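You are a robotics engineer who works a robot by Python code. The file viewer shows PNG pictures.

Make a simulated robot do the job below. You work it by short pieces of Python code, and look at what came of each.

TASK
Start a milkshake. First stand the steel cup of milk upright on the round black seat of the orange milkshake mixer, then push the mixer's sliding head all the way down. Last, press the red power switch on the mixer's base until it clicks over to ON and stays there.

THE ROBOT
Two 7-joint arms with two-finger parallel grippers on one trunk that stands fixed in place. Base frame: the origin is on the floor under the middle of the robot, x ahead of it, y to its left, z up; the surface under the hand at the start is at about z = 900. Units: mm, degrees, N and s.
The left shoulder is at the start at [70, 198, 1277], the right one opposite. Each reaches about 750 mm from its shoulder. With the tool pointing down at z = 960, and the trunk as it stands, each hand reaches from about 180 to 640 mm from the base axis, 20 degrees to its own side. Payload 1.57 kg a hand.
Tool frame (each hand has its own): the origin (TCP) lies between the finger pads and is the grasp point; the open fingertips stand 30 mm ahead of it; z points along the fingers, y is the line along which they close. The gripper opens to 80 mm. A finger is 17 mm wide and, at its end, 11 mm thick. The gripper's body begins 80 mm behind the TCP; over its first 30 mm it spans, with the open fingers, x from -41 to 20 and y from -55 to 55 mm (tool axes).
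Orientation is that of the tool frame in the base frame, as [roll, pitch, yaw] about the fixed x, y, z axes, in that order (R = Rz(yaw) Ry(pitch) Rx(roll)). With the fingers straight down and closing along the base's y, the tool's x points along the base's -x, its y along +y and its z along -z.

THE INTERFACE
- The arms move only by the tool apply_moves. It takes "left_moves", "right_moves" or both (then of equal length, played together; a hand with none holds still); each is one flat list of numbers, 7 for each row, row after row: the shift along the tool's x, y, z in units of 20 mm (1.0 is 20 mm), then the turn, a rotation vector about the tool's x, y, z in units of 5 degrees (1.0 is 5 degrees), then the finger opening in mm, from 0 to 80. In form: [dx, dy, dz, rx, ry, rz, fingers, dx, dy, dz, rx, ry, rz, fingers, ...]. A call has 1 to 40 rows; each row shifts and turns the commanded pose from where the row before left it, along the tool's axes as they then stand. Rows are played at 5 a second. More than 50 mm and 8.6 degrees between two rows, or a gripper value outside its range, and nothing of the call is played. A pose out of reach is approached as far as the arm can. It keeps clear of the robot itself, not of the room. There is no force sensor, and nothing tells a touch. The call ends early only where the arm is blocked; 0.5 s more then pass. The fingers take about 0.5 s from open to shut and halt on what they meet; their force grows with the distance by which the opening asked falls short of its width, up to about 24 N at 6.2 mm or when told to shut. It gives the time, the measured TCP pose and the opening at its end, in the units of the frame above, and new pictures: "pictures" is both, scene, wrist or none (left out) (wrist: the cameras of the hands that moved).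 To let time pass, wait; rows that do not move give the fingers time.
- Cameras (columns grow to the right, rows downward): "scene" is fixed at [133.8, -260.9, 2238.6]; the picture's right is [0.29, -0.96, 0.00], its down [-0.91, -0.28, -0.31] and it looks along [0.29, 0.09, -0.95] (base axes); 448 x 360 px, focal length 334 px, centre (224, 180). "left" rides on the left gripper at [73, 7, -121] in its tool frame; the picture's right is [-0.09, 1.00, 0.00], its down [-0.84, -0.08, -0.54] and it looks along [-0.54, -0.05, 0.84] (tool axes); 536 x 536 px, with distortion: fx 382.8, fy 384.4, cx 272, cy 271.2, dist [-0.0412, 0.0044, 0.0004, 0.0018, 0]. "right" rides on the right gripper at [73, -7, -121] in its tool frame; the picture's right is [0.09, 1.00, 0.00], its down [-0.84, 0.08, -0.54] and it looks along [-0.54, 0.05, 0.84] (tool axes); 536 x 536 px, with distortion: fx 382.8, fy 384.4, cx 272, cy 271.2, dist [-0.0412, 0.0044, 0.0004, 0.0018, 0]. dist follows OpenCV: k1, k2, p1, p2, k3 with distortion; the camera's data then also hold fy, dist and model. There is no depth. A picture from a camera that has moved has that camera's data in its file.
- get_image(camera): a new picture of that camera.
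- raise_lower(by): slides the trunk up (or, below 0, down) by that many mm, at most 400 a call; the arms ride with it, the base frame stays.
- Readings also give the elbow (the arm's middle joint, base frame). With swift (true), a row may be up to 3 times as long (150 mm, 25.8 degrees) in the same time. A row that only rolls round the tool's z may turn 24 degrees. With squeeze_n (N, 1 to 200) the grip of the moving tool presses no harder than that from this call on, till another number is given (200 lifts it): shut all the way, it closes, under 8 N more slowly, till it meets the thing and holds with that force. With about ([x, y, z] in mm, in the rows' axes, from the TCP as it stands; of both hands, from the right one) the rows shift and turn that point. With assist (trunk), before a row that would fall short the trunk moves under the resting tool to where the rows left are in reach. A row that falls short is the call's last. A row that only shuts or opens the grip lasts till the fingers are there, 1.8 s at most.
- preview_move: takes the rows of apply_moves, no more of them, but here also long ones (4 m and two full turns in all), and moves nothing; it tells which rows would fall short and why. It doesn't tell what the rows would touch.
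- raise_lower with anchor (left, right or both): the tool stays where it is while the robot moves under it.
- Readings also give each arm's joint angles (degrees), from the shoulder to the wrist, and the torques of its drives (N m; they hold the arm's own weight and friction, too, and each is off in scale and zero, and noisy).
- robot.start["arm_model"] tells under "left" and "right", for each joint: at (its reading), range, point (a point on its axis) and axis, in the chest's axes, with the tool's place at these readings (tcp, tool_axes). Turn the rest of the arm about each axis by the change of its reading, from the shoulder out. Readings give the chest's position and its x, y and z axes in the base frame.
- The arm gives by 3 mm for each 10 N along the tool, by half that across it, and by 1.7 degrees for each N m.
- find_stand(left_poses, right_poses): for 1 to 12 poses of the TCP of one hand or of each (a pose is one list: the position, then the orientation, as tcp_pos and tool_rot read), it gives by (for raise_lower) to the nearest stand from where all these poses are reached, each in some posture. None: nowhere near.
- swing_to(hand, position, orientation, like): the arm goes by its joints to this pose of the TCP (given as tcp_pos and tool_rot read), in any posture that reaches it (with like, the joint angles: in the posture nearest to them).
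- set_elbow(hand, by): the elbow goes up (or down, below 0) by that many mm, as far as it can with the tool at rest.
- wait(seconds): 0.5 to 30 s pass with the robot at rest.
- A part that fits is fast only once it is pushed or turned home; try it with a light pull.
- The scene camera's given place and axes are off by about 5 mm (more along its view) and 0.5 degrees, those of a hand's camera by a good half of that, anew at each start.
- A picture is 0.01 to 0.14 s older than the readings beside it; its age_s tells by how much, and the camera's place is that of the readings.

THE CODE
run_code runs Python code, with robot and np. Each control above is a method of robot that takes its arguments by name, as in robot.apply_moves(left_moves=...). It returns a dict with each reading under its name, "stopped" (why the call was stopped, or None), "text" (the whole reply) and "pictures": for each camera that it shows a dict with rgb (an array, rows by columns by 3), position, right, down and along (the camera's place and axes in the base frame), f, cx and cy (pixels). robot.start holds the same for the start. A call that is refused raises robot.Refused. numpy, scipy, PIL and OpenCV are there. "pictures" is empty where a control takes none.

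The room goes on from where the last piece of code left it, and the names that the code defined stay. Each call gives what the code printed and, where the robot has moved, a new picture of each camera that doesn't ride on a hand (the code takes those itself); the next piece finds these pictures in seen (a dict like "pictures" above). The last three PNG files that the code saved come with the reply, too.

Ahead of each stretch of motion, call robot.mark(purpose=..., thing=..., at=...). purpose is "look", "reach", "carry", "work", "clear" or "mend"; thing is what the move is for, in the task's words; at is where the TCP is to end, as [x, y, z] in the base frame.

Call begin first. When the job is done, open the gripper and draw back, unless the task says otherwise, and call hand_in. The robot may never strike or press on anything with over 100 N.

Request:
begin()

```text
The code runs in /workdir/runs/start0.
time: 0.0
left_tcp_pos: [385.5, 197.7, 1444.3]
left_tool_rot: [-179.7, 0.1, -179.9]
left_gripper_width: 79.9
left_joint angles: [168.7, 22.1, -135.2, 70.3, 154.0, -114.7, 32.7]
left_joint torques: [7.31, -0.17, 2.14, -3.95, -0.71, -0.02, 0.0]
left_elbow: [137.9, 273.5, 1506.1]
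right_tcp_pos: [458.7, -340.6, 1337.9]
right_tool_rot: [180.0, -0.1, 180.0]
right_gripper_width: 80.1
right_joint angles: [-26.2, 138.4, 43.8, 73.2, 129.9, -106.4, 18.5]
right_joint torques: [9.99, 4.26, 5.21, -3.36, -0.65, -0.07, -0.28]
right_elbow: [174.8, -351.0, 1446.8]
trunk travel left (down, up): [-850.0, 90.0]
chest position: [2.2, 0.2, 1281.1]
chest axes: [[1.0, 0.0, -0.0022], [0.0, 1.0, 0.0005], [0.0022, -0.0005, 1.0]]
at 0 s; pictures: scene
```

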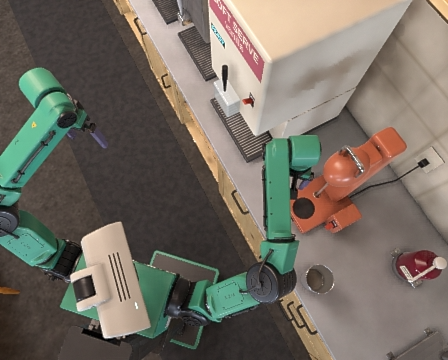

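```python
from PIL import Image
import json
print(robot.start.keys())
print(robot.start['text'])
print(robot.start['arm_model'])
P={}
for c in ['scene','left','right']:
    r=robot.get_image(camera=c)
    p=r['pictures'][c]; P[c]=p
    print(c,{k:v for k,v in p.items() if k!='rgb'})
    im=Image.fromarray(p['rgb'])
    if c=='scene': im=im.resize((448*3,360*3),Image.LANCZOS)
    else: im=im.resize((536*2,536*2),Image.LANCZOS)
    im.save(f'{c}0.png')
```

```text
dict_keys(['stopped', 'text', 'time', 'left_tcp_pos', 'left_tool_rot', 'left_gripper_width', 'left_joint angles', 'left_joint torques', 'left_elbow', 'right_tcp_pos', 'right_tool_rot', 'right_gripper_width', 'right_joint angles', 'right_joint torques', 'right_elbow', 'trunk travel left (down, up)', 'chest position', 'chest axes', 'pictures', 'arm_model'])
time: 0.0
left_tcp_pos: [385.5, 197.7, 1444.3]
left_tool_rot: [-179.7, 0.1, -179.9]
left_gripper_width: 79.9
left_joint angles: [168.7, 22.1, -135.2, 70.3, 154.0, -114.7, 32.7]
left_joint torques: [7.31, -0.17, 2.14, -3.95, -0.71, -0.02, 0.0]
left_elbow: [137.9, 273.5, 1506.1]
right_tcp_pos: [458.7, -340.6, 1337.9]
right_tool_rot: [180.0, -0.1, 180.0]
right_gripper_width: 80.1
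right_joint angles: [-26.2, 138.4, 43.8, 73.2, 129.9, -106.4, 18.5]
right_joint torques: [9.99, 4.26, 5.21, -3.36, -0.65, -0.07, -0.28]
right_elbow: [174.8, -351.0, 1446.8]
trunk travel left (down, up): [-850.0, 90.0]
chest position: [2.2, 0.2, 1281.1]
chest axes: [[1.0, 0.0, -0.0022], [0.0, 1.0, 0.0005], [0.0022, -0.0005, 1.0]]
{'left': {'at': [168.75, 22.07, -135.23, 70.32, 154.04, -114.65, 32.67], 'range': [[-66.0, 170.0], [-23.0, 147.0], [-147.0, 147.0], [2.0, 144.0], [-164.0, 164.0], [-115.0, 115.0], [-172.0, 172.0]], 'point': [[67.2, 134.2, -3.6], [67.2, 199.0, -3.6], [80.6, 227.2, 64.5], [132.7, 274.9, 226.9], [200.1, 246.3, 288.0], [379.2, 200.1, 369.8], [379.4, 199.9, 314.8]], 'axis': [[0.0, -1.0, 0.0005], [-0.9812, 0.0001, 0.193], [-0.1789, -0.3762, -0.9091], [0.6396, 0.6577, -0.398], [-0.7642, 0.4878, -0.422], [-0.5385, -0.8426, 0.0013], [-0.0039, 0.004, 1.0]], 'slides': [False, False, False, False, False, False, False], 'tcp': [380.0, 199.3, 159.8], 'tool_axes': [[-1.0, -0.0015, -0.0039], [-0.0015, 1.0, -0.004], [0.0039, -0.004, -1.0]]}, 'right': {'at': [-26.18, 138.36, 43.82, 73.23, 129.87, -106.44, 18.46], 'range': [[-66.0, 170.0], [-23.0, 147.0], [-147.0, 147.0], [2.0, 144.0], [-164.0, 164.0], [-115.0, 115.0], [-172.0, 172.0]], 'point': [[67.2, -132.9, -3.5], [67.2, -197.7, -3.4], [91.8, -247.5, 46.9], [172.8, -349.2, 167.1], [257.7, -343.3, 210.2], [452.1, -338.8, 265.8], [452.3, -338.9, 210.8]], 'axis': [[0.0, -1.0, 0.0005], [-0.8983, 0.0002, 0.4393], [0.3283, -0.664, 0.6718], [-0.4115, 0.5396, 0.7345], [0.9088, 0.3039, 0.2859], [0.3167, -0.9485, 0.0015], [0.0033, -0.0005, -1.0]], 'slides': [False, False, False, False, False, False, False], 'tcp': [452.8, -338.9, 55.8], 'tool_axes': [[-1.0, -0.0001, -0.0033], [-0.0001, 1.0, -0.0005], [0.0033, -0.0005, -1.0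]]}}
scene {'position': array([ 133.8, -260.9, 2238.6]), 'right': array([ 0.2895, -0.9572,  0.    ]), 'down': array([-0.9112, -0.2756, -0.3062]), 'along': array([ 0.2931,  0.0887, -0.952 ]), 'f': 334.1, 'cx': 224.0, 'cy': 180.0, 'age_s': 0.039}
left {'position': array([ 313.6,  205.9, 1563.9]), 'right': array([ 0.0914,  0.9958, -0.0026]), 'down': array([ 0.8375, -0.0755,  0.5412]), 'along': array([ 0.5387, -0.0516, -0.8409]), 'f': 382.8, 'cx': 272.0, 'cy': 271.2, 'fy': 384.4, 'dist': array([-0.0412,  0.0044,  0.0004,  0.0018,  0.    ]), 'model': 'radial', 'age_s': 0.048}
right {'position': array([ 385.8, -347.7, 1458.7]), 'right': array([-9.130e-02,  9.958e-01, -1.000e-04]), 'down': array([0.837 , 0.0768, 0.5417]), 'along': array([ 0.5394,  0.0493, -0.8406]), 'f': 382.8, 'cx': 272.0, 'cy': 271.2, 'fy': 384.4, 'dist': array([-0.0412,  0.0044,  0.0004,  0.0018,  0.    ]), 'model': 'radial', 'age_s': 0.017}
at 0 s; pictures: scene0.png, left0.png, right0.png
```

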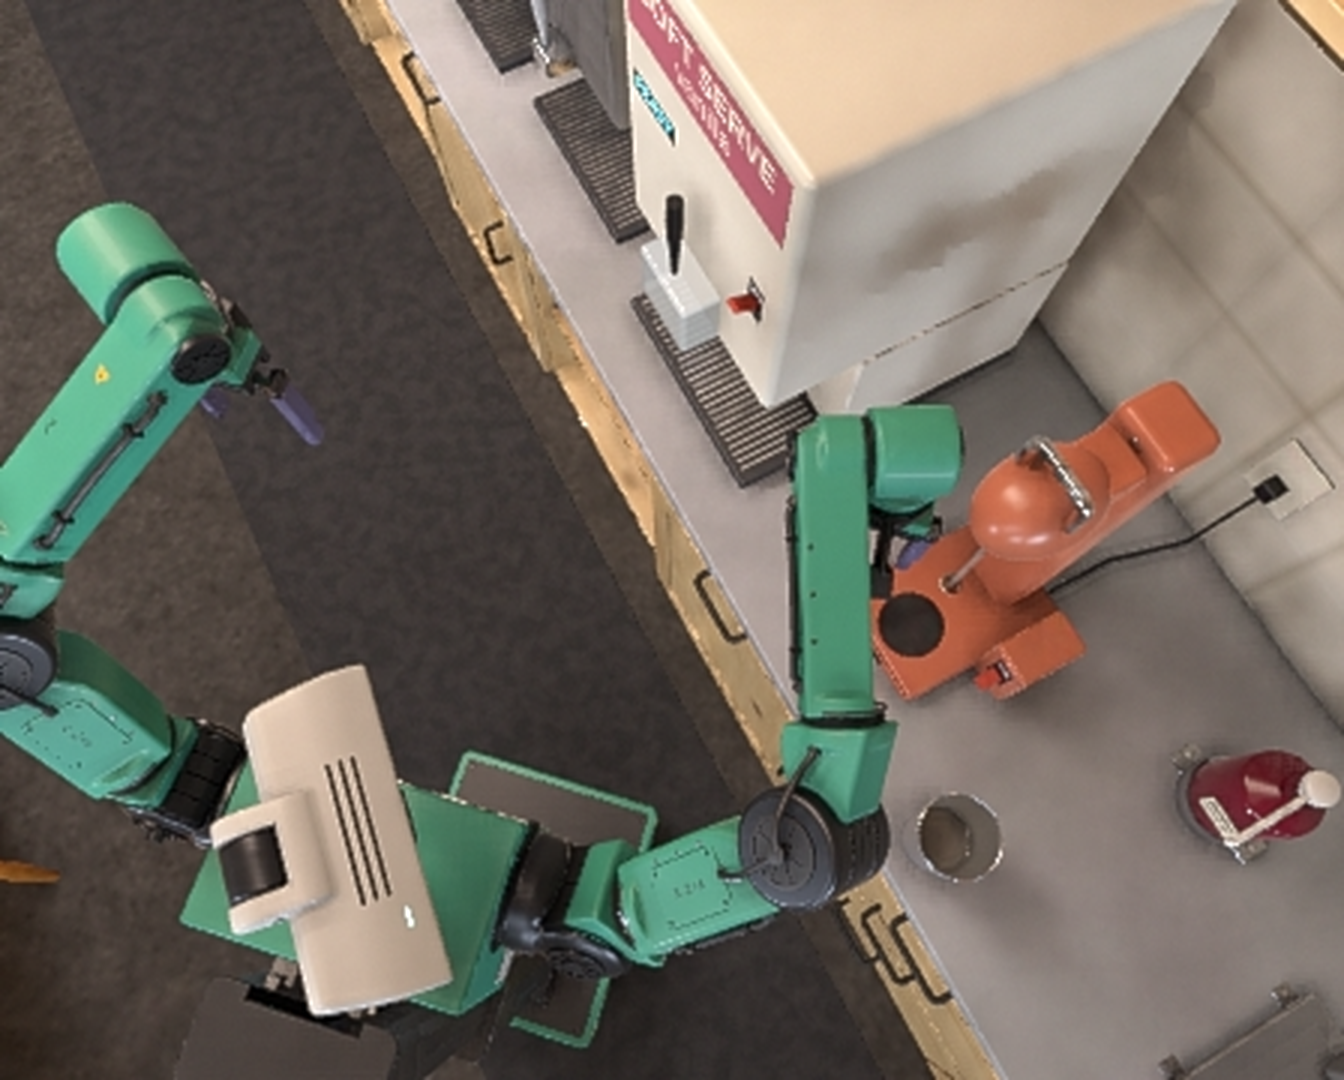

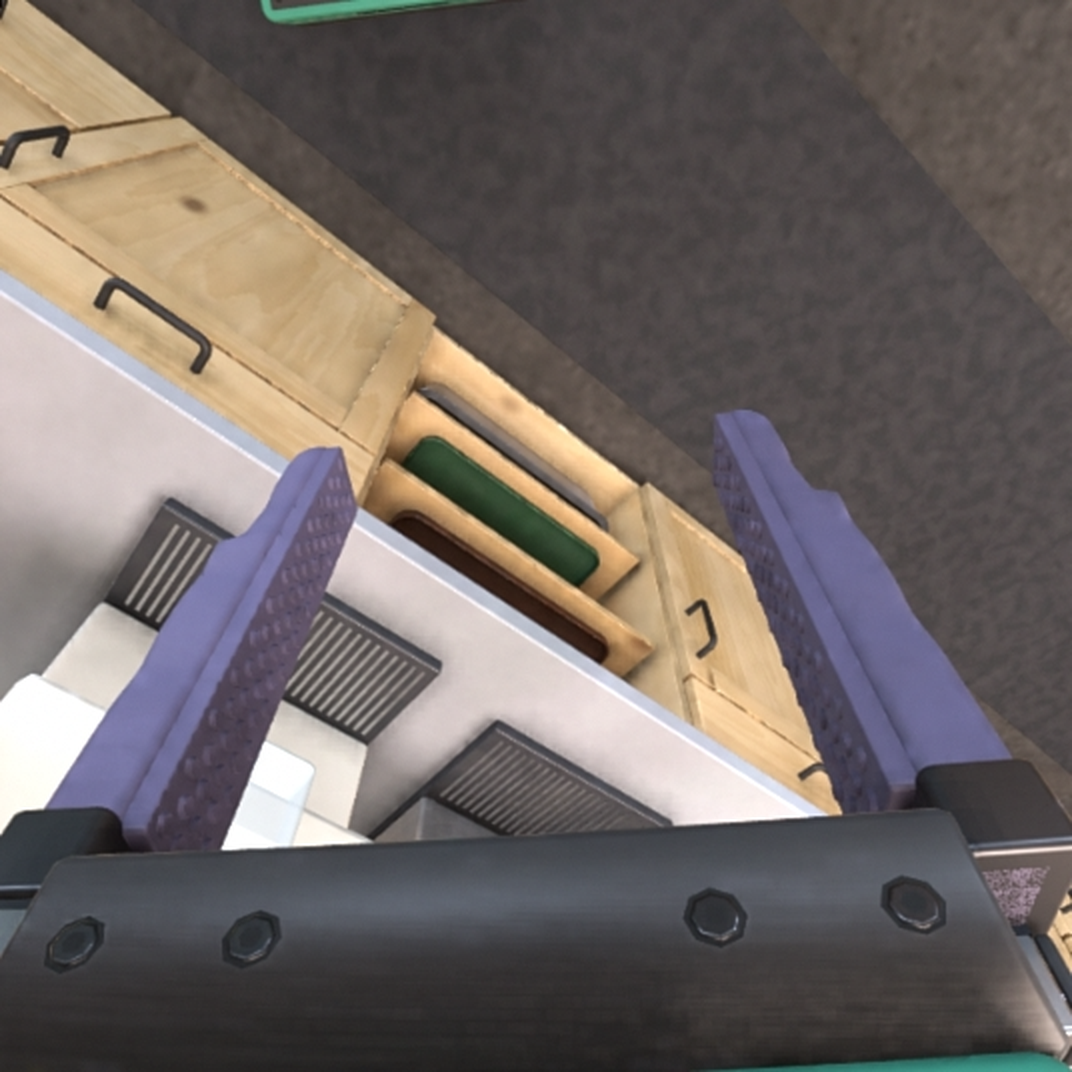

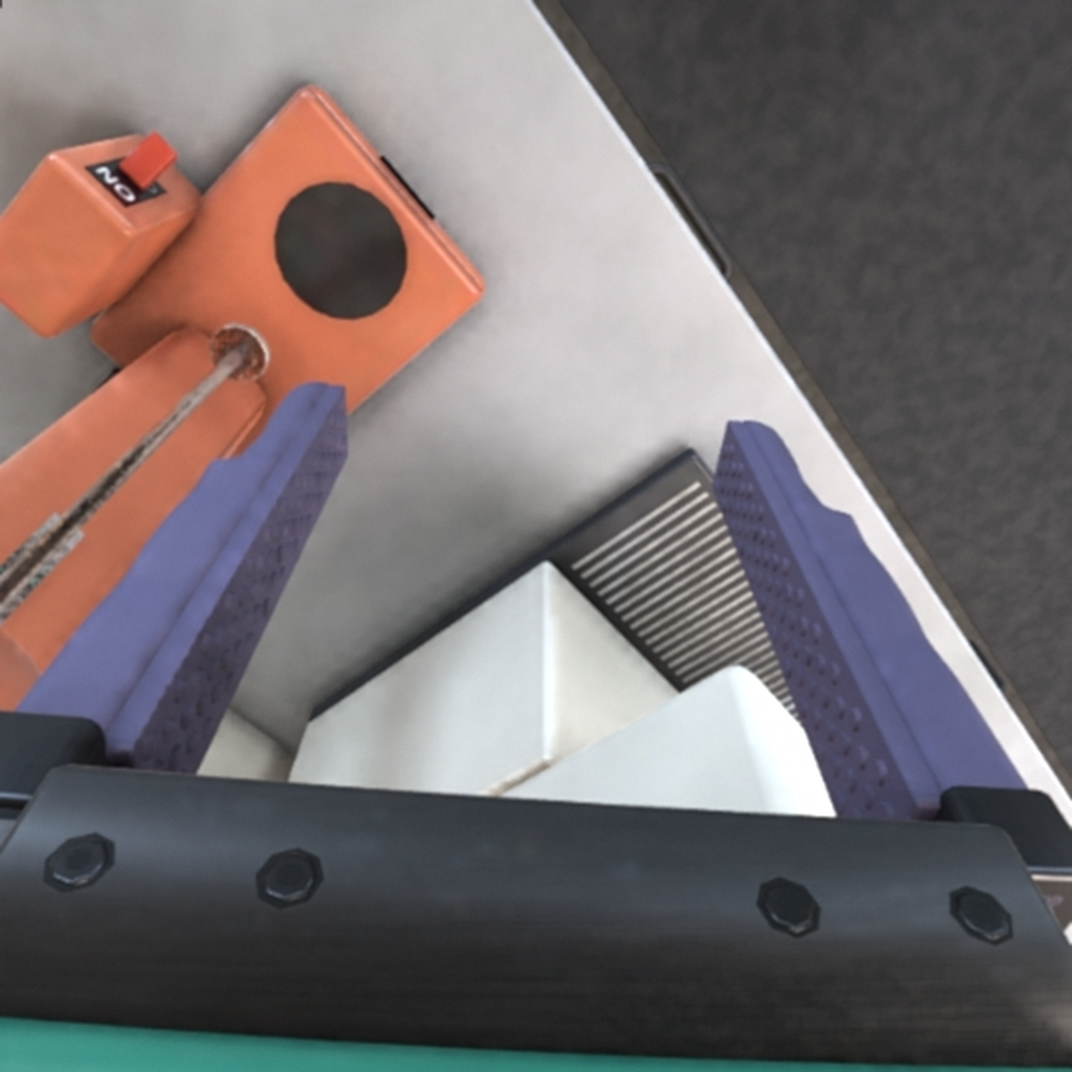

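```python
import cv2
from scipy.spatial.transform import Rotation as Rot
np.set_printoptions(precision=1,suppress=True)
def ray(p,u,v):
    if 'dist' in p:
        K=np.array([[p['f'],0,p['cx']],[0,p['fy'],p['cy']],[0,0,1]])
        x,y=cv2.undistortPoints(np.array([[[u,v]]],float),K,np.array(p['dist'],float))[0,0]
    else:
        x,y=(u-p['cx'])/p['f'],(v-p['cy'])/p['f']
    d=np.array(p['along'])+x*np.array(p['right'])+y*np.array(p['down'])
    return np.array(p['position'],float),d/np.linalg.norm(d)
def onz(p,u,v,z):
    o,d=ray(p,u,v); return o+d*(z-o[2])/d[2]
def proj(p,X):
    X=np.atleast_2d(np.array(X,float))-p['position']
    x=X@p['right']/(X@p['along']); y=X@p['down']/(X@p['along'])
    if 'dist' in p:
        k1,k2,p1,p2,k3=p['dist']; r2=x*x+y*y; k=1+k1*r2+k2*r2*r2+k3*r2**3
        xd=x*k+2*p1*x*y+p2*(r2+2*x*x); yd=y*k+p1*(r2+2*y*y)+2*p2*x*y
        return np.c_[p['cx']+p['f']*xd,p['cy']+p['fy']*yd]
    return np.c_[p['cx']+p['f']*x,p['cy']+p['f']*y]
def tri(*obs):
    A=np.zeros((3,3));b=np.zeros(3);rs=[]
    for p,u,v in obs:
        o,d=ray(p,u,v);M=np.eye(3)-np.outer(d,d);A+=M;b+=M@o;rs.append((o,M))
    X=np.linalg.solve(A,b)
    return X,[round(float(np.linalg.norm(M@(X-o))),1) for o,M in rs]
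def avg(c,n=6):
    ps=[robot.get_image(camera=c)['pictures'][c] for i in range(n)]
    p=dict(ps[-1]); p['rgb']=np.mean([q['rgb'].astype(float) for q in ps],0).round().astype(np.uint8)
    return p
def crop(p,x0,y0,x1,y1,s,name,pts=None,grid=10,gamma=1.0):
    a=p['rgb'][y0:y1,x0:x1]
    if gamma!=1: a=(255*(a/255.)**gamma).astype(np.uint8)
    im=np.array(Image.fromarray(a).resize(((x1-x0)*s,(y1-y0)*s),Image.BICUBIC)).copy()
    if grid:
        for x in range((x0+grid-1)//grid*grid,x1,grid):
            X=int((x-x0+.5)*s); cv2.line(im,(X,0),(X,8),(255,255,0),1); cv2.putText(im,str(x),(X-12,20),0,0.4,(255,255,0),1)
        for y in range((y0+grid-1)//grid*grid,y1,grid):
            Y=int((y-y0+.5)*s); cv2.line(im,(0,Y),(8,Y),(255,255,0),1); cv2.putText(im,str(y),(10,Y+4),0,0.4,(255,255,0),1)
    if pts is not None:
        for u,v in pts:
            if np.isfinite(u) and abs(u)<5000 and abs(v)<5000:
                cv2.circle(im,(int((u-x0+.5)*s),int((v-y0+.5)*s)),1,(0,255,255),-1)
    Image.fromarray(im).save(name)
S0=avg('scene',8); R0=avg('right',4)
crop(S0,280,115,420,245,8,'a.png')
crop(S0,285,245,355,315,14,'b.png')
crop(R0,0,20,260,280,4,'c.png',grid=20)
```

```text
at 0 s; pictures: a.png, b.png, c.png
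```

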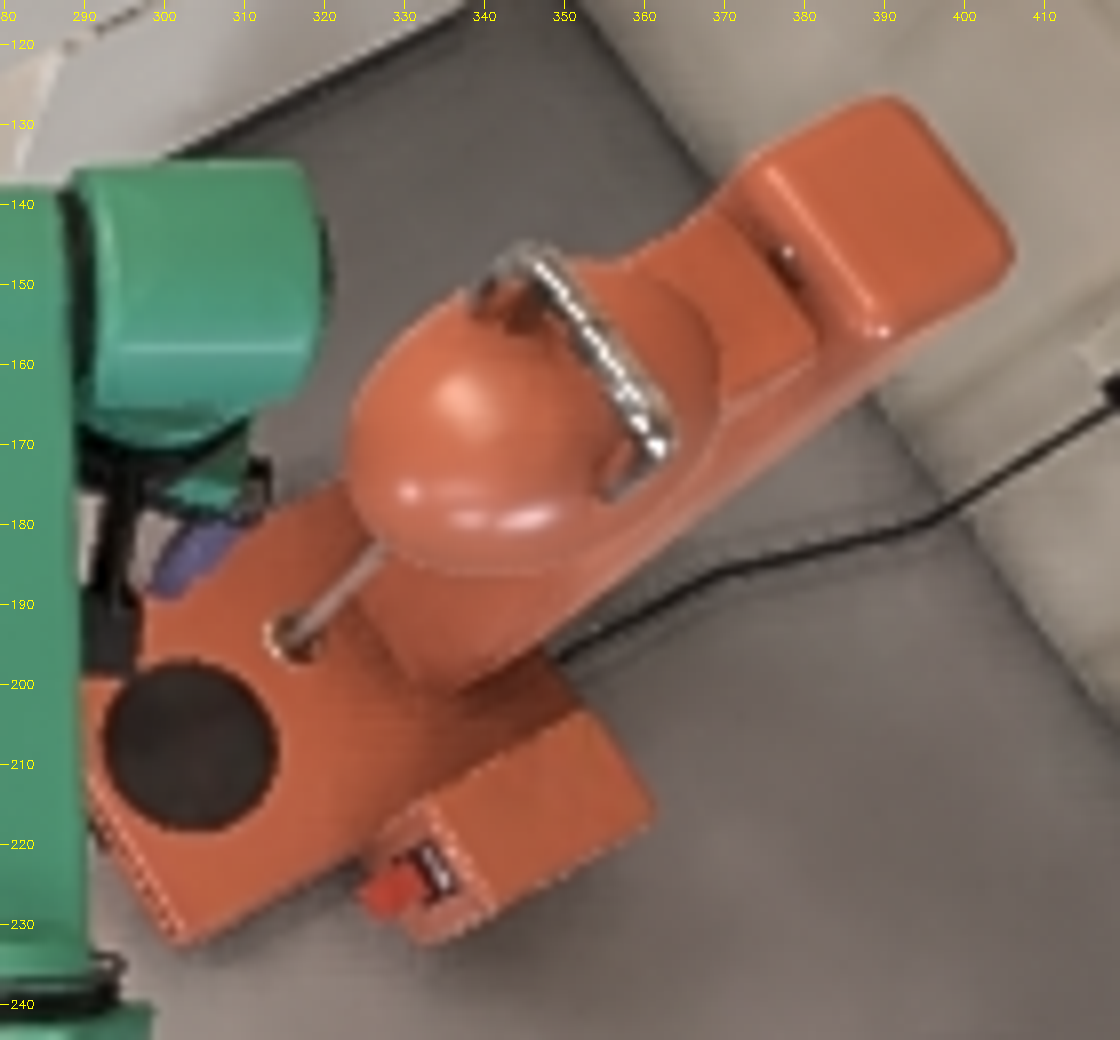

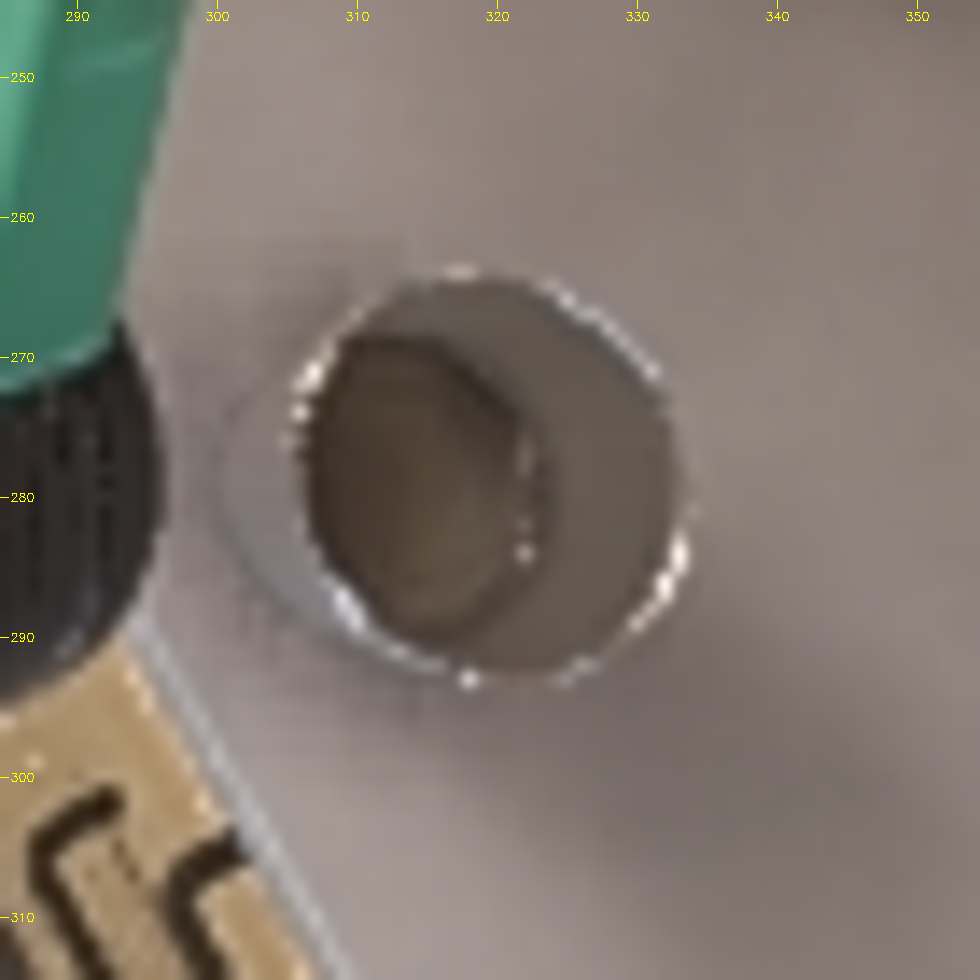

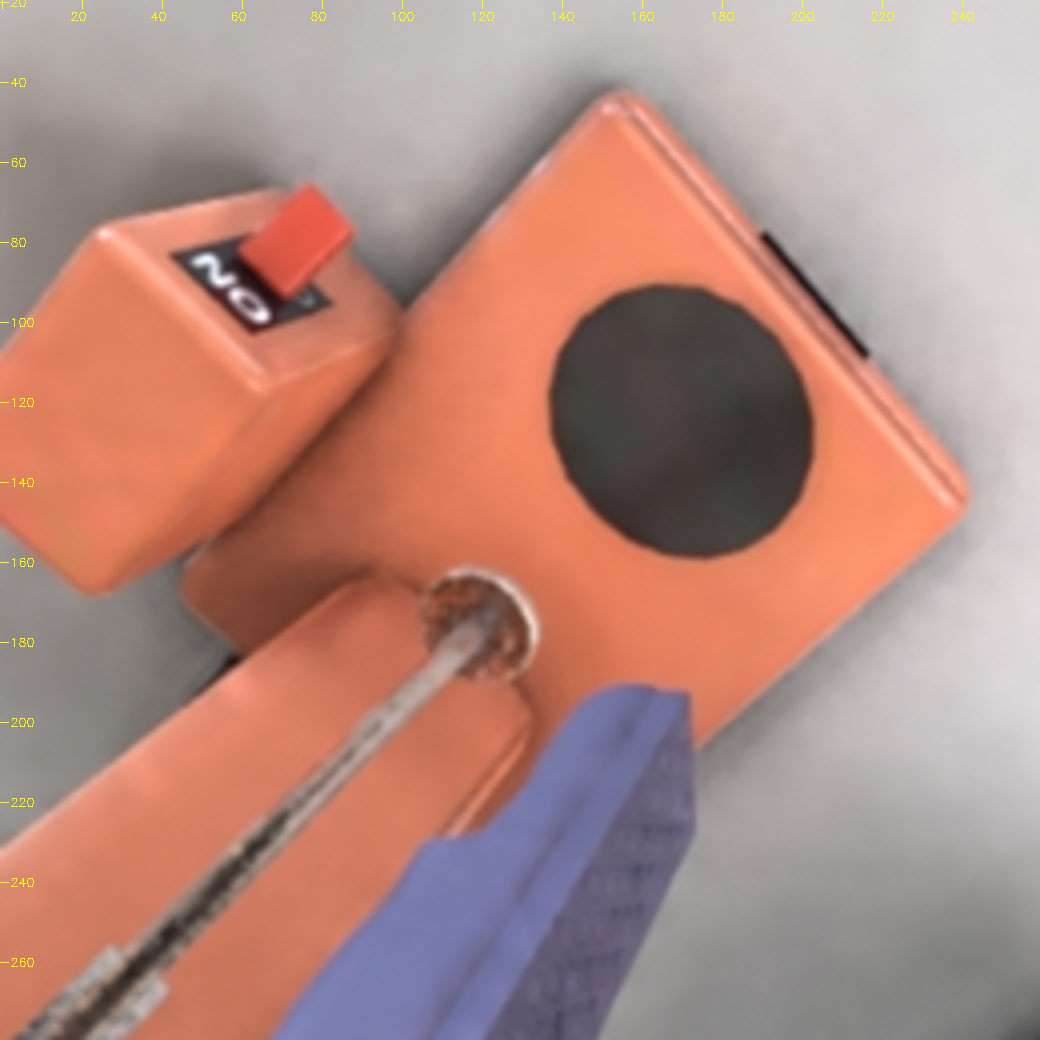

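```python
print('seat',tri((S0,303.3,207.7),(R0,169.7,125)))
print('disc',tri((S0,316,194.3),(R0,119,175.5)))
print('base FR corner',tri((S0,302.5,232),(R0,153,46)))
print('box top FR',tri((S0,341,228.5),(R0,25,78)))
print('box top FL',tri((S0,332.5,215),(R0,65,116)))
print('box top BL',tri((S0,352.5,203.5),(R0,23,167)))
print('lever',tri((S0,327.5,226.5),(R0,75,79)))
for z in [900,920,930]:
    print(z,'seat',onz(S0,303.3,207.7,z),onz(R0,169.7,125,z))
    print('  base corners',onz(R0,153,46,z),onz(R0,238,146,z),onz(R0,46,165,z))
    print('  seat dia',np.linalg.norm(onz(R0,136.5,122,z)-onz(R0,203,128,z)))
for z in [900,1000,1020,1040,1060]:
    print(z,'rim',onz(S0,319.6,278.8,z),np.linalg.norm(onz(S0,305.7,277,z)-onz(S0,333.5,281,z)),'bottom',onz(S0,311,279,z))
print('counter edge',onz(R0,266,0,900),onz(R0,535,395,900),onz(S0,294,289,900),onz(S0,333,359,900))
```

```text
seat (array([ 503.7, -468.5,  963.4]), [4.3, 4.3])
disc (array([ 518.1, -478.4, 1116. ]), [3.8, 3.8])
base FR corner (array([ 418. , -491.5,  935.1]), [3.3, 3.3])
box top FR (array([ 456. , -614.7, 1003.6]), [2.9, 2.9])
box top FL (array([ 491.8, -571.3, 1016. ]), [4.3, 4.3])
box top BL (array([ 559.5, -639.2, 1005.5]), [5.1, 5.1])
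lever (array([ 456.8, -572.4,  974.8]), [2.5, 2.5])
900 seat [ 525.9 -481.9  900. ] [ 514.9 -480.6  900. ]
  base corners [ 418.5 -498.   900. ] [ 535.9 -383.4  900. ] [ 587.4 -670.   900. ]
  seat dia 93.4591803952722
920 seat [ 520.  -478.6  920. ] [ 510.3 -475.8  920. ]
  base corners [ 417.3 -492.6  920. ] [ 530.5 -382.1  920. ] [ 580.2 -658.4  920. ]
  seat dia 90.11358596551477
930 seat [ 517.1 -476.9  930. ] [ 508.  -473.5  930. ]
  base corners [ 416.7 -489.9  930. ] [ 527.8 -381.4  930. ] [ 576.6 -652.7  930. ]
  seat dia 88.44078875063614
900 rim [ 270.5 -603.3  900. ] 106.55440438080534 bottom [ 260.2 -571.8  900. ]
1000 rim [ 260.3 -577.7 1000. ] 98.5942665964928 bottom [ 250.8 -548.6 1000. ]
1020 rim [ 258.3 -572.6 1020. ] 97.00223903963038 bottom [ 248.9 -544.  1020. ]
1040 rim [ 256.2 -567.5 1040. ] 95.41021148276785 bottom [ 247.  -539.3 1040. ]
1060 rim [ 254.2 -562.4 1060. ] 93.81818392590554 bottom [ 245.1 -534.7 1060. ]
counter edge [ 357.5 -358.1  900. ] [1018.4  302.9  900. ] [ 205.7 -517.7  900. ] [  13.1 -706.2  900. ]
at 0 s; pictures: none, as the robot has not moved
```

```python
from scipy.optimize import least_squares
AM=robot.start['arm_model']['right']
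def fk(q,chest=None,full=False,AM=AM):
    if chest is None: chest=(np.array(robot.start['chest position']),np.array(robot.start['chest axes']).T)
    R=np.eye(3);t=np.zeros(3);pts=[]
    for i in range(7):
        p=np.array(AM['point'][i]);a=np.array(AM['axis'][i]);a=a/np.linalg.norm(a)
        pts.append(R@p+t)
        Ri=Rot.from_rotvec(a*np.radians(q[i]-AM['at'][i])).as_matrix()
        t=R@(p-Ri@p)+t;R=R@Ri
    tcp=R@np.array(AM['tcp'])+t;T=R@np.array(AM['tool_axes']).T
    c,C=chest
    if full: return C@tcp+c,C@T,np.array([C@p+c for p in pts])
    return C@tcp+c,C@T
q0=np.array(robot.start['right_joint angles'])
print(fk(q0,full=True))
def Rtool(yaw,down,roll=0):
    # z horizontal toward yaw, pitched down by 'down'; x up for roll 0
    y,d=np.radians([yaw,down])
    z=np.array([np.cos(y)*np.cos(d),np.sin(y)*np.cos(d),-np.sin(d)])
    x=np.array([np.cos(y)*np.sin(d),np.sin(y)*np.sin(d),np.cos(d)])
    return np.c_[x,np.cross(z,x),z]@Rot.from_euler('z',roll,degrees=True).as_matrix()
def rpy(R): return Rot.from_matrix(R).as_euler('xyz',degrees=True)
def Rof(r): return Rot.from_euler('xyz',r,degrees=True).as_matrix()
lo,hi=np.array(AM['range']).T
def ik(p,R,qs,dz=0,w=0.02):
    ch=(np.array(robot.start['chest position'])+[0,0,dz],np.array(robot.start['chest axes']).T)
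    def f(q):
        P_,R_=fk(q,ch)
        return np.r_[P_-p,300*Rot.from_matrix(R_@R.T).as_rotvec(),w*(q-qs)]
    s=least_squares(f,np.clip(qs,lo+1.1,hi-1.1),bounds=(lo+1,hi-1))
    return s.x,np.linalg.norm(s.fun[:6]),fk(s.x,ch,True)[2]
for z in range(1100,1500,40): print(z,proj(S0,[518.5,-477.7,z]))
rng=np.random.default_rng(0)
for name,p,R in [('cup',[250,-560,950],Rtool(-45,15)),('seat',[510,-475,975],Rtool(-45,15))]:
    print(name,rpy(R))
    for k in range(10):
        q,e,pts=ik(np.array(p),R,rng.uniform(lo,hi) if k else q0)
        if e<2: print(q,round(e,1),'elbow',pts[3],'wrist',pts[5])
```

```text
(array([ 455.3, -338.6, 1335.7]), array([[-1.,  0.,  0.],
       [ 0.,  1.,  0.],
       [-0.,  0., -1.]]), array([[  69.4, -132.7, 1277.4],
       [  69.4, -197.5, 1277.5],
       [  94.1, -247.3, 1327.7],
       [ 175.5, -348.9, 1447.7],
       [ 260.5, -343.1, 1490.6],
       [ 455. , -338.6, 1545.7],
       [ 455.1, -338.7, 1490.7]]))
1100 [[314.5 196.4]]
1140 [[317.5 193.4]]
1180 [[320.7 190.1]]
1220 [[324.2 186.6]]
1260 [[327.9 182.9]]
1300 [[331.9 178.9]]
1340 [[336.3 174.5]]
1380 [[341.  169.8]]
1420 [[346.1 164.6]]
1460 [[351.6 159. ]]
cup [-180.  -75.  -45.]
[-65.  111.8 -40.1 105.3 -30.4 -88.2  11.6] 0.0 elbow [ 147.3 -436.1 1290.3] wrist [ 106.6 -416.6 1004.4]
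[  73.9  110.9 -136.4  120.1  136.8   66.5  142.5] 0.0 elbow [  -4.6 -437.7 1277.8] wrist [ 106.7 -416.5 1004.4]
[  62.4    3.7  146.   104.4 -144.8   85.3 -125.5] 0.0 elbow [ 278.6 -229.2 1141.9] wrist [ 106.6 -416.5 1004.3]
[  34.9  -16.1  120.   100.9 -122.    65.  -104.2] 0.0 elbow [ 199.  -151.5 1067.1] wrist [ 106.6 -416.5 1004.3]
[  20.5  -20.4  105.8  100.  -113.1   54.4  -97.3] 0.0 elbow [ 147.6 -135.4 1046.8] wrist [ 106.6 -416.5 1004.3]
[-17.8 -16.5  66.6  99.  -87.7  23.9 -88. ] 0.0 elbow [   4.3 -150.9 1039.2] wrist [ 106.6 -416.5 1004.3]
[  27.7   99.2 -115.2  102.4  -47.5  -75.7   -5.1] 0.0 elbow [  51.8 -448.1 1285.5] wrist [ 106.6 -416.6 1004.3]
[-65.   28.4  29.9  99.  -88.2 -28.  -30.7] 0.1 elbow [-113.5 -328.7 1165.6] wrist [ 106.6 -416.5 1004.3]
seat [-180.  -75.  -45.]
[  4.8  -6.8  40.8  98.  163.   22.4   8.9] 0.1 elbow [ 111.3 -186.1 1029.9] wrist [ 366.6 -331.5 1029.3]
[ 37.5  69.3 -84.2  89.4 -22.1 -67.3 -49.5] 0.0 elbow [ 141.2 -421.3 1188.5] wrist [ 366.6 -331.5 1029.3]
[ -1.9  46.7 -22.8  85.8 -41.2 -55.3 -74.3] 0.0 elbow [  89.1 -372.  1097.7] wrist [ 366.6 -331.5 1029.3]
at 0 s; pictures: none, as the robot has not moved
```

```python
from scipy.spatial.transform import Slerp
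cur={'p':np.array(robot.start['right_tcp_pos'],float),'R':Rof(robot.start['right_tool_rot']),'g':80.,'q':q0}
def rows_from(poses,p=None,R=None):
    p=cur['p'] if p is None else p; R=cur['R'] if R is None else R
    out=[]
    for P_,R_,g in poses:
        d=R.T@(np.array(P_)-p); w=np.degrees(Rot.from_matrix(R.T@R_).as_rotvec())
        out+= [*(d/20),*(w/5),g]; p=np.array(P_,float);R=R_
    return [float(x) for x in out]
def ease(n):
    t=np.arange(1,n+1)/n
    return 0.5*t+0.5*(3*t**2-2*t**3)
def line(p0,R0_,p1,R1,g0,g1,step=30,ang=6,n=None,smooth=True):
    p0=np.array(p0,float);p1=np.array(p1,float)
    a=np.degrees(Rot.from_matrix(R0_.T@R1).magnitude())
    if n is None: n=int(max(1,np.ceil(np.linalg.norm(p1-p0)/step),np.ceil(a/ang)))
    sl=Slerp([0,1],Rot.from_matrix([R0_,R1]))
    ts=ease(n) if smooth else np.arange(1,n+1)/n
    return [(p0+(p1-p0)*t,sl(min(t,1)).as_matrix(),g0+(g1-g0)*t) for t in ts]
def sim(poses,q=None,every=2,dz=0):
    q=cur['q'] if q is None else q
    for i,(p,R,g) in enumerate(poses):
        q,e,pts=ik(p,R,q,dz)
        if i%every==0 or i==len(poses)-1: print(i,p,'q',q,round(e,1),'el',pts[3],'wr',pts[5],'cam',p+R@[73,-7,-121])
    return q
pL=np.array([220,-380,1130.]);RL=Rtool(-48,15)
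poses=line(cur['p'],cur['R'],pL,RL,80,80,ang=6.5)
print(len(poses)); q=sim(poses)
r=robot.preview_move(right_moves=rows_from(poses)); print(r['text'])
```

```text
22
0 [ 452.6 -341.6 1332.6] q [ -26.2  138.5   43.5   74.5  128.5 -107.    16. ] 0.0 el [ 175.6 -348.7 1447.8] wr [ 456.2 -333.6 1542.4] cam [ 382.1 -347.5 1455.1]
2 [ 436.4 -344.3 1318.5] q [ -23.2  136.    41.6   84.3  124.7 -107.1   12.7] 0.0 el [ 164.3 -357.7 1446.3] wr [ 446.8 -314.7 1526.1] cam [ 372.  -346.6 1444.4]
4 [ 415.9 -347.7 1300.6] q [ -19.5  132.8   39.2   96.7  119.4 -107.4    8.9] 0.0 el [ 150.5 -368.8 1442.5] wr [ 430.7 -290.3 1502.1] cam [ 358.5 -344.  1429.9]
6 [ 392.2 -351.6 1280. ] q [ -15.2  128.9   36.   111.   112.7 -108.1    4.9] 0.0 el [ 135.5 -381.7 1435.2] wr [ 405.8 -263.  1469.9] cam [ 341.7 -339.1 1411.5]
8 [ 366.3 -355.9 1257.4] q [ -10.4  124.1   31.4  126.5  104.3 -109.7    0.7] 0.0 el [ 120.2 -396.1 1422.8] wr [ 371.2 -236.6 1430.2] cam [ 321.4 -332.3 1389.5]
10 [ 339.4 -360.3 1234. ] q [  -4.6  118.5   23.4  142.3   93.3 -112.4   -4.1] 0.0 el [ 105.1 -411.8 1403.8] wr [ 327.6 -214.9 1385. ] cam [ 297.7 -324.4 1364.3]
12 [ 312.4 -364.7 1210.5] q [ -13.9  119.3   24.5  143.    83.8 -114.   -12.6] 49.5 el [ 125.6 -409.6 1400. ] wr [ 335.8 -204.1 1353.2] cam [ 271.2 -316.5 1337. ]
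14 [ 286.5 -369.  1187.9] q [ -25.6  119.9   22.7  143.    69.3 -114.   -19.1] 97.8 el [ 150.3 -408.6 1387.3] wr [ 342.9 -198.8 1301.9] cam [ 242.9 -309.9 1308.9]
16 [ 262.8 -372.9 1167.3] q [ -12.6  -22.    -7.2  143.   -78.2  -78.5 -128.4] 58.1 el [  46.  -100.7 1046.7] wr [ 241.8 -185.8 1238.3] cam [ 214.8 -305.4 1282. ]
18 [ 242.3 -376.3 1149.4] q [ -46.2  -22.    -2.8  143.   -85.   -49.  -102.4] 78.0 el [ -78.2 -102.7 1097.4] wr [ 189.3 -192.5 1148.6] cam [ 189.  -303.1 1258.1]
20 [ 226.1 -379.  1135.3] q [-65.  -22.   14.2 143.  -93.1 -24.9 -75.8] 72.9 el [-131.5 -110.3 1154.1] wr [ 124.7 -232.9 1114.2] cam [ 167.8 -302.4 1239.1]
21 [ 220. -380. 1130.] q [-65.  -22.   19.1 143.  -91.  -19.5 -76.6] 70.1 el [-132.5 -112.4 1154.4] wr [ 117.  -248.3 1116. ] cam [ 159.6 -302.5 1231.8]
right hand would fall short: row 12, 13, 14, 15, 16, 17, 18, 19, 20, 21, 22 (row 12: joint 2, 4 at its end (1 is at the shoulder); short by 15.0 mm and 7.0 degrees; the last pose is in reach with the trunk moved by -300.0 mm; with assist the robot looks for a place from which the rows are in reach)
at 0 s; pictures: scene
```

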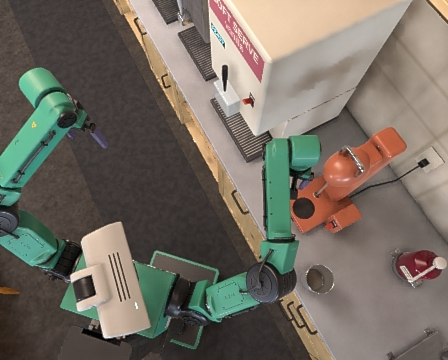

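```python
from scipy.interpolate import CubicSpline, PchipInterpolator
def spline(ws,n,g=None,ts=None,smooth=True):
    # ws rows: x,y,z,yaw,down,roll
    ws=np.array(ws,float)
    if ts is None:
        d=[max(np.linalg.norm(b[:3]-a[:3])/30,np.degrees(Rot.from_matrix(Rtool(*a[3:6]).T@Rtool(*b[3:6])).magnitude())/6,1e-3) for a,b in zip(ws[:-1],ws[1:])]
        ts=np.r_[0,np.cumsum(d)]/np.sum(d)
    cs=PchipInterpolator(ts,ws,axis=0)
    out=[]
    for t in (ease(n) if smooth else np.arange(1,n+1)/n):
        w=cs(t); out.append((w[:3],Rtool(*w[3:6]),float(np.clip(w[6],0,80)) if len(w)>6 else g))
    return out
def maxstep(rows):
    a=np.array(rows).reshape(-1,7); return np.linalg.norm(a[:,:3],axis=1).max()*20,np.linalg.norm(a[:,3:6],axis=1).max()*5
ws=[[458.7,-340.6,1337.9,-180,90,0],[340,-385,1215,-135,70,0],[245,-470,1125,-85,40,0],[185,-485,1060,-44,10,0]]
poses=spline(ws,28,80)
rows=rows_from(poses);print(maxstep(rows))
q=sim(poses)
r=robot.preview_move(right_moves=rows); print(r['text']); print(r.keys())
for z in range(1080,1180,10): print(z,onz(R0,119,175.5,z))
```

```text
(np.float64(20.687157358338837), np.float64(7.100625129082433))
0 [ 450.1 -342.7 1328.8] q [ -26.   137.    43.5   74.8  129.4 -106.9   15.8] 0.0 el [ 173.4 -353.8 1444.5] wr [ 454.2 -342.5 1538.8] cam [ 380.  -353.3 1451.2]
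2 [ 429.  -348.4 1306.5] q [ -23.4  131.6   42.    83.5  127.9 -107.4   11.4] 0.0 el [ 159.7 -371.9 1434.3] wr [ 443.6 -345.8 1516. ] cam [ 367.  -366.7 1432.4]
4 [ 403.9 -356.5 1280.2] q [ -20.6  125.6   39.8   92.8  125.2 -108.7    5.7] 0.0 el [ 145.6 -390.3 1419.6] wr [ 431.  -347.  1488.2] cam [ 353.5 -381.5 1410. ]
6 [ 376.7 -367.  1252. ] q [ -17.6  119.1   36.8  102.6  120.7 -111.    -0.9] 0.0 el [ 131.7 -407.8 1400.3] wr [ 416.2 -344.6 1457. ] cam [ 340.9 -395.4 1385.9]
8 [ 349.3 -379.9 1224.2] q [ -13.2  112.4   31.5  112.9  114.3 -114.    -8.4] 0.0 el [ 117.3 -422.9 1377.9] wr [ 398.2 -337.6 1424. ] cam [ 329.5 -406.3 1361.8]
10 [ 323.3 -396.7 1198.9] q [  -0.5  109.4   15.2  123.4  106.9 -114.   -18.1] 0.0 el [  96.9 -430.7 1367.2] wr [ 375.2 -328.4 1390.6] cam [ 318.4 -414.7 1339.1]
12 [ 298.7 -420.5 1175.9] q [  17.8  112.4   -9.8  134.1   97.  -109.1  -29.2] 0.0 el [  67.7 -430.3 1372.3] wr [ 344.6 -322.5 1355.9] cam [ 304.9 -423.7 1317.2]
14 [ 276.  -445.4 1154.9] q [  50.9  106.9  -48.7  143.    75.3 -114.   -41.1] 6.2 el [  40.1 -442.6 1324.8] wr [ 311.9 -321.9 1320.5] cam [ 286.8 -429.6 1295.1]
16 [ 255.3 -464.4 1135.3] q [  94.2  108.2 -102.   143.    46.6 -114.   -59.3] 37.7 el [  17.8 -443.3 1267.8] wr [ 294.5 -338.5 1279.3] cam [ 263.  -428.4 1271.9]
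18 [ 236.9 -472.9 1116.6] q [ 136.   135.1 -146.   143.     2.1 -108.5  -95.1] 50.8 el [ -29.3 -384.9 1142. ] wr [ 244.3 -347.8 1238.3] cam [ 234.5 -418.9 1247.4]
20 [ 220.7 -478.2 1099.8] q [ 102.7  141.2 -146.   143.   -22.4  -77.7  -76.4] 56.1 el [-106.  -366.2 1214.3] wr [ 177.2 -336.7 1158.6] cam [ 203.2 -410.6 1222.8]
22 [ 207.1 -481.9 1085.2] q [  76.3  146.  -142.5  143.   -46.   -62.1  -51.8] 27.6 el [-127.8 -351.3 1302.9] wr [ 107.9 -326.7 1138.9] cam [ 172.2 -405.9 1199.3]
24 [ 196.3 -484.1 1073. ] q [  63.3  146.  -139.7  141.2  -60.5  -60.8  -35.8] 0.0 el [-116.1 -352.1 1347.1] wr [  74.4 -324.2 1133.8] cam [ 144.4 -404.5 1177.9]
26 [ 188.1 -484.9 1063.6] q [  63.5  144.6 -142.3  133.1  -74.6  -61.4  -24.5] 0.0 el [-113.7 -356.3 1344.2] wr [  46.5 -336.  1107.1] cam [ 122.  -405.3 1160.1]
27 [ 185. -485. 1060.] q [  63.9  143.5 -143.3  129.7  -79.3  -62.7  -20.4] 0.0 el [-111.9 -359.5 1341.4] wr [  36.2 -341.3 1096.4] cam [ 113.3 -406.  1152.9]
right hand would fall short: row 15, 16, 17, 18, 19, 20, 21, 22, 23, 24, 25, 26, 27, 28 (row 15: joint 4 at its end (1 is at the shoulder); short by 7.0 mm and 3.0 degrees; another posture of the arm reaches the last pose; with assist the robot looks for a place from which the rows are in reach)
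dict_keys(['stopped', 'text', 'right hand would fall short', 'pictures'])
1080 [ 527.5 -492.2 1080. ]
1090 [ 523.8 -488.4 1090. ]
1100 [ 520.  -484.6 1100. ]
1110 [ 516.3 -480.8 1110. ]
1120 [ 512.6 -476.9 1120. ]
1130 [ 508.8 -473.1 1130. ]
1140 [ 505.1 -469.3 1140. ]
1150 [ 501.3 -465.5 1150. ]
1160 [ 497.6 -461.7 1160. ]
1170 [ 493.8 -457.9 1170. ]
at 0 s; pictures: scene
```

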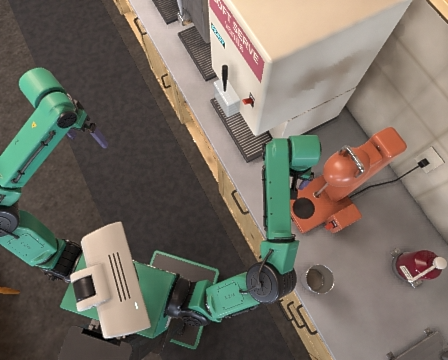

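```python
print('softserve overhang corner',tri((S0,256,135),(R0,369,334)))
print('tray corner',tri((S0,247.5,161.5),(R0,346,225)), onz(R0,346,225,915))
print('body corner',onz(R0,274,281,900))
for z in [1500,1600,1650,1700,1750]: print(onz(S0,270,62,z))
A=np.array([0.7,-0.714,0]);A/=np.linalg.norm(A);L=np.array([-A[1],A[0],0])
seat=np.array([510,-475,925.])
rng=np.random.default_rng(1)
def fam(p,R,dz=0,n=24):
    out=[]
    for k in range(n):
        q,e,pts=ik(np.array(p,float),R,rng.uniform(lo,hi),dz)
        if e<2: out.append((q,pts))
    out.sort(key=lambda a:a[0][4])
    for q,pts in out: print('  ',q,'el',pts[3],'margin',np.min(np.minimum(q-lo,hi-q)).round())
print('look');fam([185,-485,1050],Rtool(-44,10))
print('grasp');fam([250,-560,950],Rtool(-45,10))
print('head');fam([510,-475,1480],Rtool(-45,10))
```

```text
softserve overhang corner (array([ 664.8, -217.2, 1141.8]), [3.9, 3.9])
tray corner (array([ 646.6, -207.4,  908.3]), [4.8, 4.8]) [ 638.5 -208.   915. ]
body corner [ 764.4 -309.5  900. ]
[ 706.9 -213.4 1500. ]
[ 629.3 -219.8 1600. ]
[ 590.5 -223.1 1650. ]
[ 551.7 -226.3 1700. ]
[ 512.9 -229.5 1750. ]
look
   [  55.1  -11.7  146.   130.  -124.2   99.2 -104.2] el [ 259.4 -162.2 1116.8] margin 1.0
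   [  44.2  -22.   137.8  129.  -115.6   88.3  -96.9] el [ 220.8 -121.2 1091.9] margin 1.0
   [  44.2  -22.   137.8  129.  -115.6   88.3  -96.9] el [ 220.8 -121.2 1092. ] margin 1.0
   [  44.2  -22.   137.7  129.  -115.6   88.3  -96.9] el [ 220.7 -121.2 1091.9] margin 1.0
   [  44.1  125.2 -136.8  128.6  -68.3  -82.3  -14.4] el [ -34.5 -412.7 1355.4] margin 10.0
   [  30.1  119.6 -128.1  129.1  -63.3  -89.7  -10.5] el [   2.3 -425.6 1359. ] margin 15.0
   [  14.4  116.1 -117.   129.6  -58.7  -95.8   -6.6] el [  35.4 -432.8 1359. ] margin 14.0
   [   4.4  114.9 -109.5  130.   -56.   -99.    -4.2] el [  53.9 -435.2 1357.8] margin 14.0
   [  -5.1  114.4 -102.2  130.3  -53.4 -101.8   -1.9] el [  70.6 -436.3 1356. ] margin 13.0
   [ 169.    65.6   82.3  130.6  -51.8 -103.5   -0.4] el [  80.7 -436.4 1354.6] margin 1.0
   [ 141.7   62.9  102.8  131.9  -43.1 -111.1    7.9] el [ 129.7 -432.3 1343.8] margin 4.0
   [ 131.9   60.5  109.7  132.7  -38.9 -114.    12. ] el [ 150.4 -427.7 1337.3] margin 1.0
grasp
   [ -48.4    5.9   49.6  104.6 -163.    -5.    22. ] el [-103.  -244.4 1100.7] margin 1.0
   [ -49.2    7.2   48.   102.3 -151.9   -7.5   11.8] el [-104.2 -249.4 1103.3] margin 12.0
   [  58.7    2.8  146.    99.7 -138.    86.1 -126.5] el [ 269.9 -225.2 1128.5] margin 1.0
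   [  26.2  -18.7  111.8   96.2 -108.7   58.7 -107. ] el [ 168. -142. 1053.] margin 4.0
   [-65.   32.2  26.1  95.5 -92.3 -36.7 -24. ] el [-105.6 -341.1 1168.4] margin 1.0
   [  -7.1  -20.1   75.4   95.6  -81.7   31.5 -103.5] el [  46.2 -136.9 1034.6] margin 3.0
   [ -19.4  -16.2   60.6   96.8  -63.9   19.8 -110.9] el [   0.2 -151.2 1040.3] margin 7.0
   [  59.8   97.5 -146.    98.5  -49.9  -79.9   -6.3] el [  43.1 -447.2 1266. ] margin 1.0
   [  37.6   95.4 -126.2   98.9  -47.5  -81.9   -4.5] el [  55.6 -448.3 1268.4] margin 21.0
   [  31.2   95.2 -120.3   99.   -46.9  -82.3   -4.1] el [  58.2 -448.5 1268.9] margin 27.0
   [  17.1   94.8 -107.2   99.1  -45.9  -83.1   -3.3] el [  63.2 -448.7 1269.7] margin 32.0
   [169.   85.   99.1  99.4 -44.1 -84.6  -1.8] el [  72.7 -448.7 1271. ] margin 1.0
   [113.3  76.3 146.  101.1 -34.5 -90.9   6.2] el [ 119.  -443.9 1273.6] margin 1.0
   [ -28.9  -11.5   47.6  101.5  -31.8    8.4 -135.2] el [ -34.6 -167.8 1050.5] margin 12.0
   [ -32.1  -10.1   43.4  108.5    1.4    1.5 -166.2] el [ -46.1 -172.4 1055.6] margin 6.0
   [ -32.2  -10.2   43.4  109.6    6.2    0.5 -171. ] el [ -46.6 -172.3 1055.9] margin 1.0
   [  31.3   97.  -104.7  116.2  140.    83.   154.1] el [  61.4 -448.7 1277.1] margin 18.0
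   [134.6  80.2 146.  115.1 146.6  89.1 161.3] el [ 104.8 -446.3 1279.9] margin 1.0
   [-48.2   4.5  50.2 111.9 163.    1.7  55.1] el [-103.2 -238.5 1099.4] margin 1.0
head
   [  83.5   60.5  -21.7   93.2 -163.    92.2   26.3] el [ 203.2 -410.  1288.2] margin 1.0
   [ -50.   108.9   97.3   89.2 -143.    83.7   42.5] el [ 149.  -425.  1348.8] margin 16.0
   [ -38.4  109.5   82.8   88.6 -139.5   81.6   45.1] el [ 139.9 -423.8 1361. ] margin 25.0
   [ 141.8   70.5  -97.4   88.6 -139.4   81.6   45.2] el [ 139.8 -423.8 1361.2] margin 25.0
   [ -37.7  109.5   82.    88.6 -139.3   81.5   45.3] el [ 139.4 -423.7 1361.7] margin 25.0
   [ 158.2   67.6 -118.6   87.7 -133.5   77.7   49.3] el [ 125.4 -419.1 1381.9] margin 12.0
   [   3.8  136.2   13.9   84.9 -109.1   57.8   62.4] el [  84.  -365.6 1463.8] margin 11.0
   [   5.1  146.     3.6   84.4 -100.    49.6   65. ] el [  78.6 -335.7 1487.2] margin 1.0
   [ 84.1  -7.8  25.4  86.9 -51.7 -73.8 171. ] el [ 319.7 -175.4 1276.8] margin 1.0
   [ 84.1  -7.8  25.4  86.9 -51.7 -73.8 171. ] el [ 319.7 -175.4 1276.8] margin 1.0
   [  74.    17.     2.    91.1  -27.1  -88.6 -171. ] el [ 306.3 -271.6 1238.3] margin 1.0
   [  77.7   55.8  -32.6   99.2   10.5  -93.9 -137.7] el [ 223.6 -395.7 1267.8] margin 21.0
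   [ 109.7   71.2  -76.1  102.9   28.   -87.7 -120.9] el [ 166.9 -425.3 1319.5] margin 27.0
   [ 121.    72.3  -89.3  103.4   30.8  -86.1 -118.1] el [ 157.  -427.  1330.5] margin 29.0
   [  4.4 128.6   9.3 106.9  52.3 -64.4 -95.7] el [  84.3 -389.9 1438.4] margin 18.0
   [  7.8 146.   -4.8 107.8  60.2 -50.3 -85.8] el [  68.7 -339.1 1485.1] margin 1.0
   [ 71.9  23.1  16.9 101.1 160.8  91.7  -6.9] el [ 292.9 -303.  1232.2] margin 3.0
   [ 71.7  25.7  15.2 100.7 163.   92.4  -4.7] el [ 288.4 -312.4 1232.9] margin 1.0
at 0 s; pictures: none, as the robot has not moved
```

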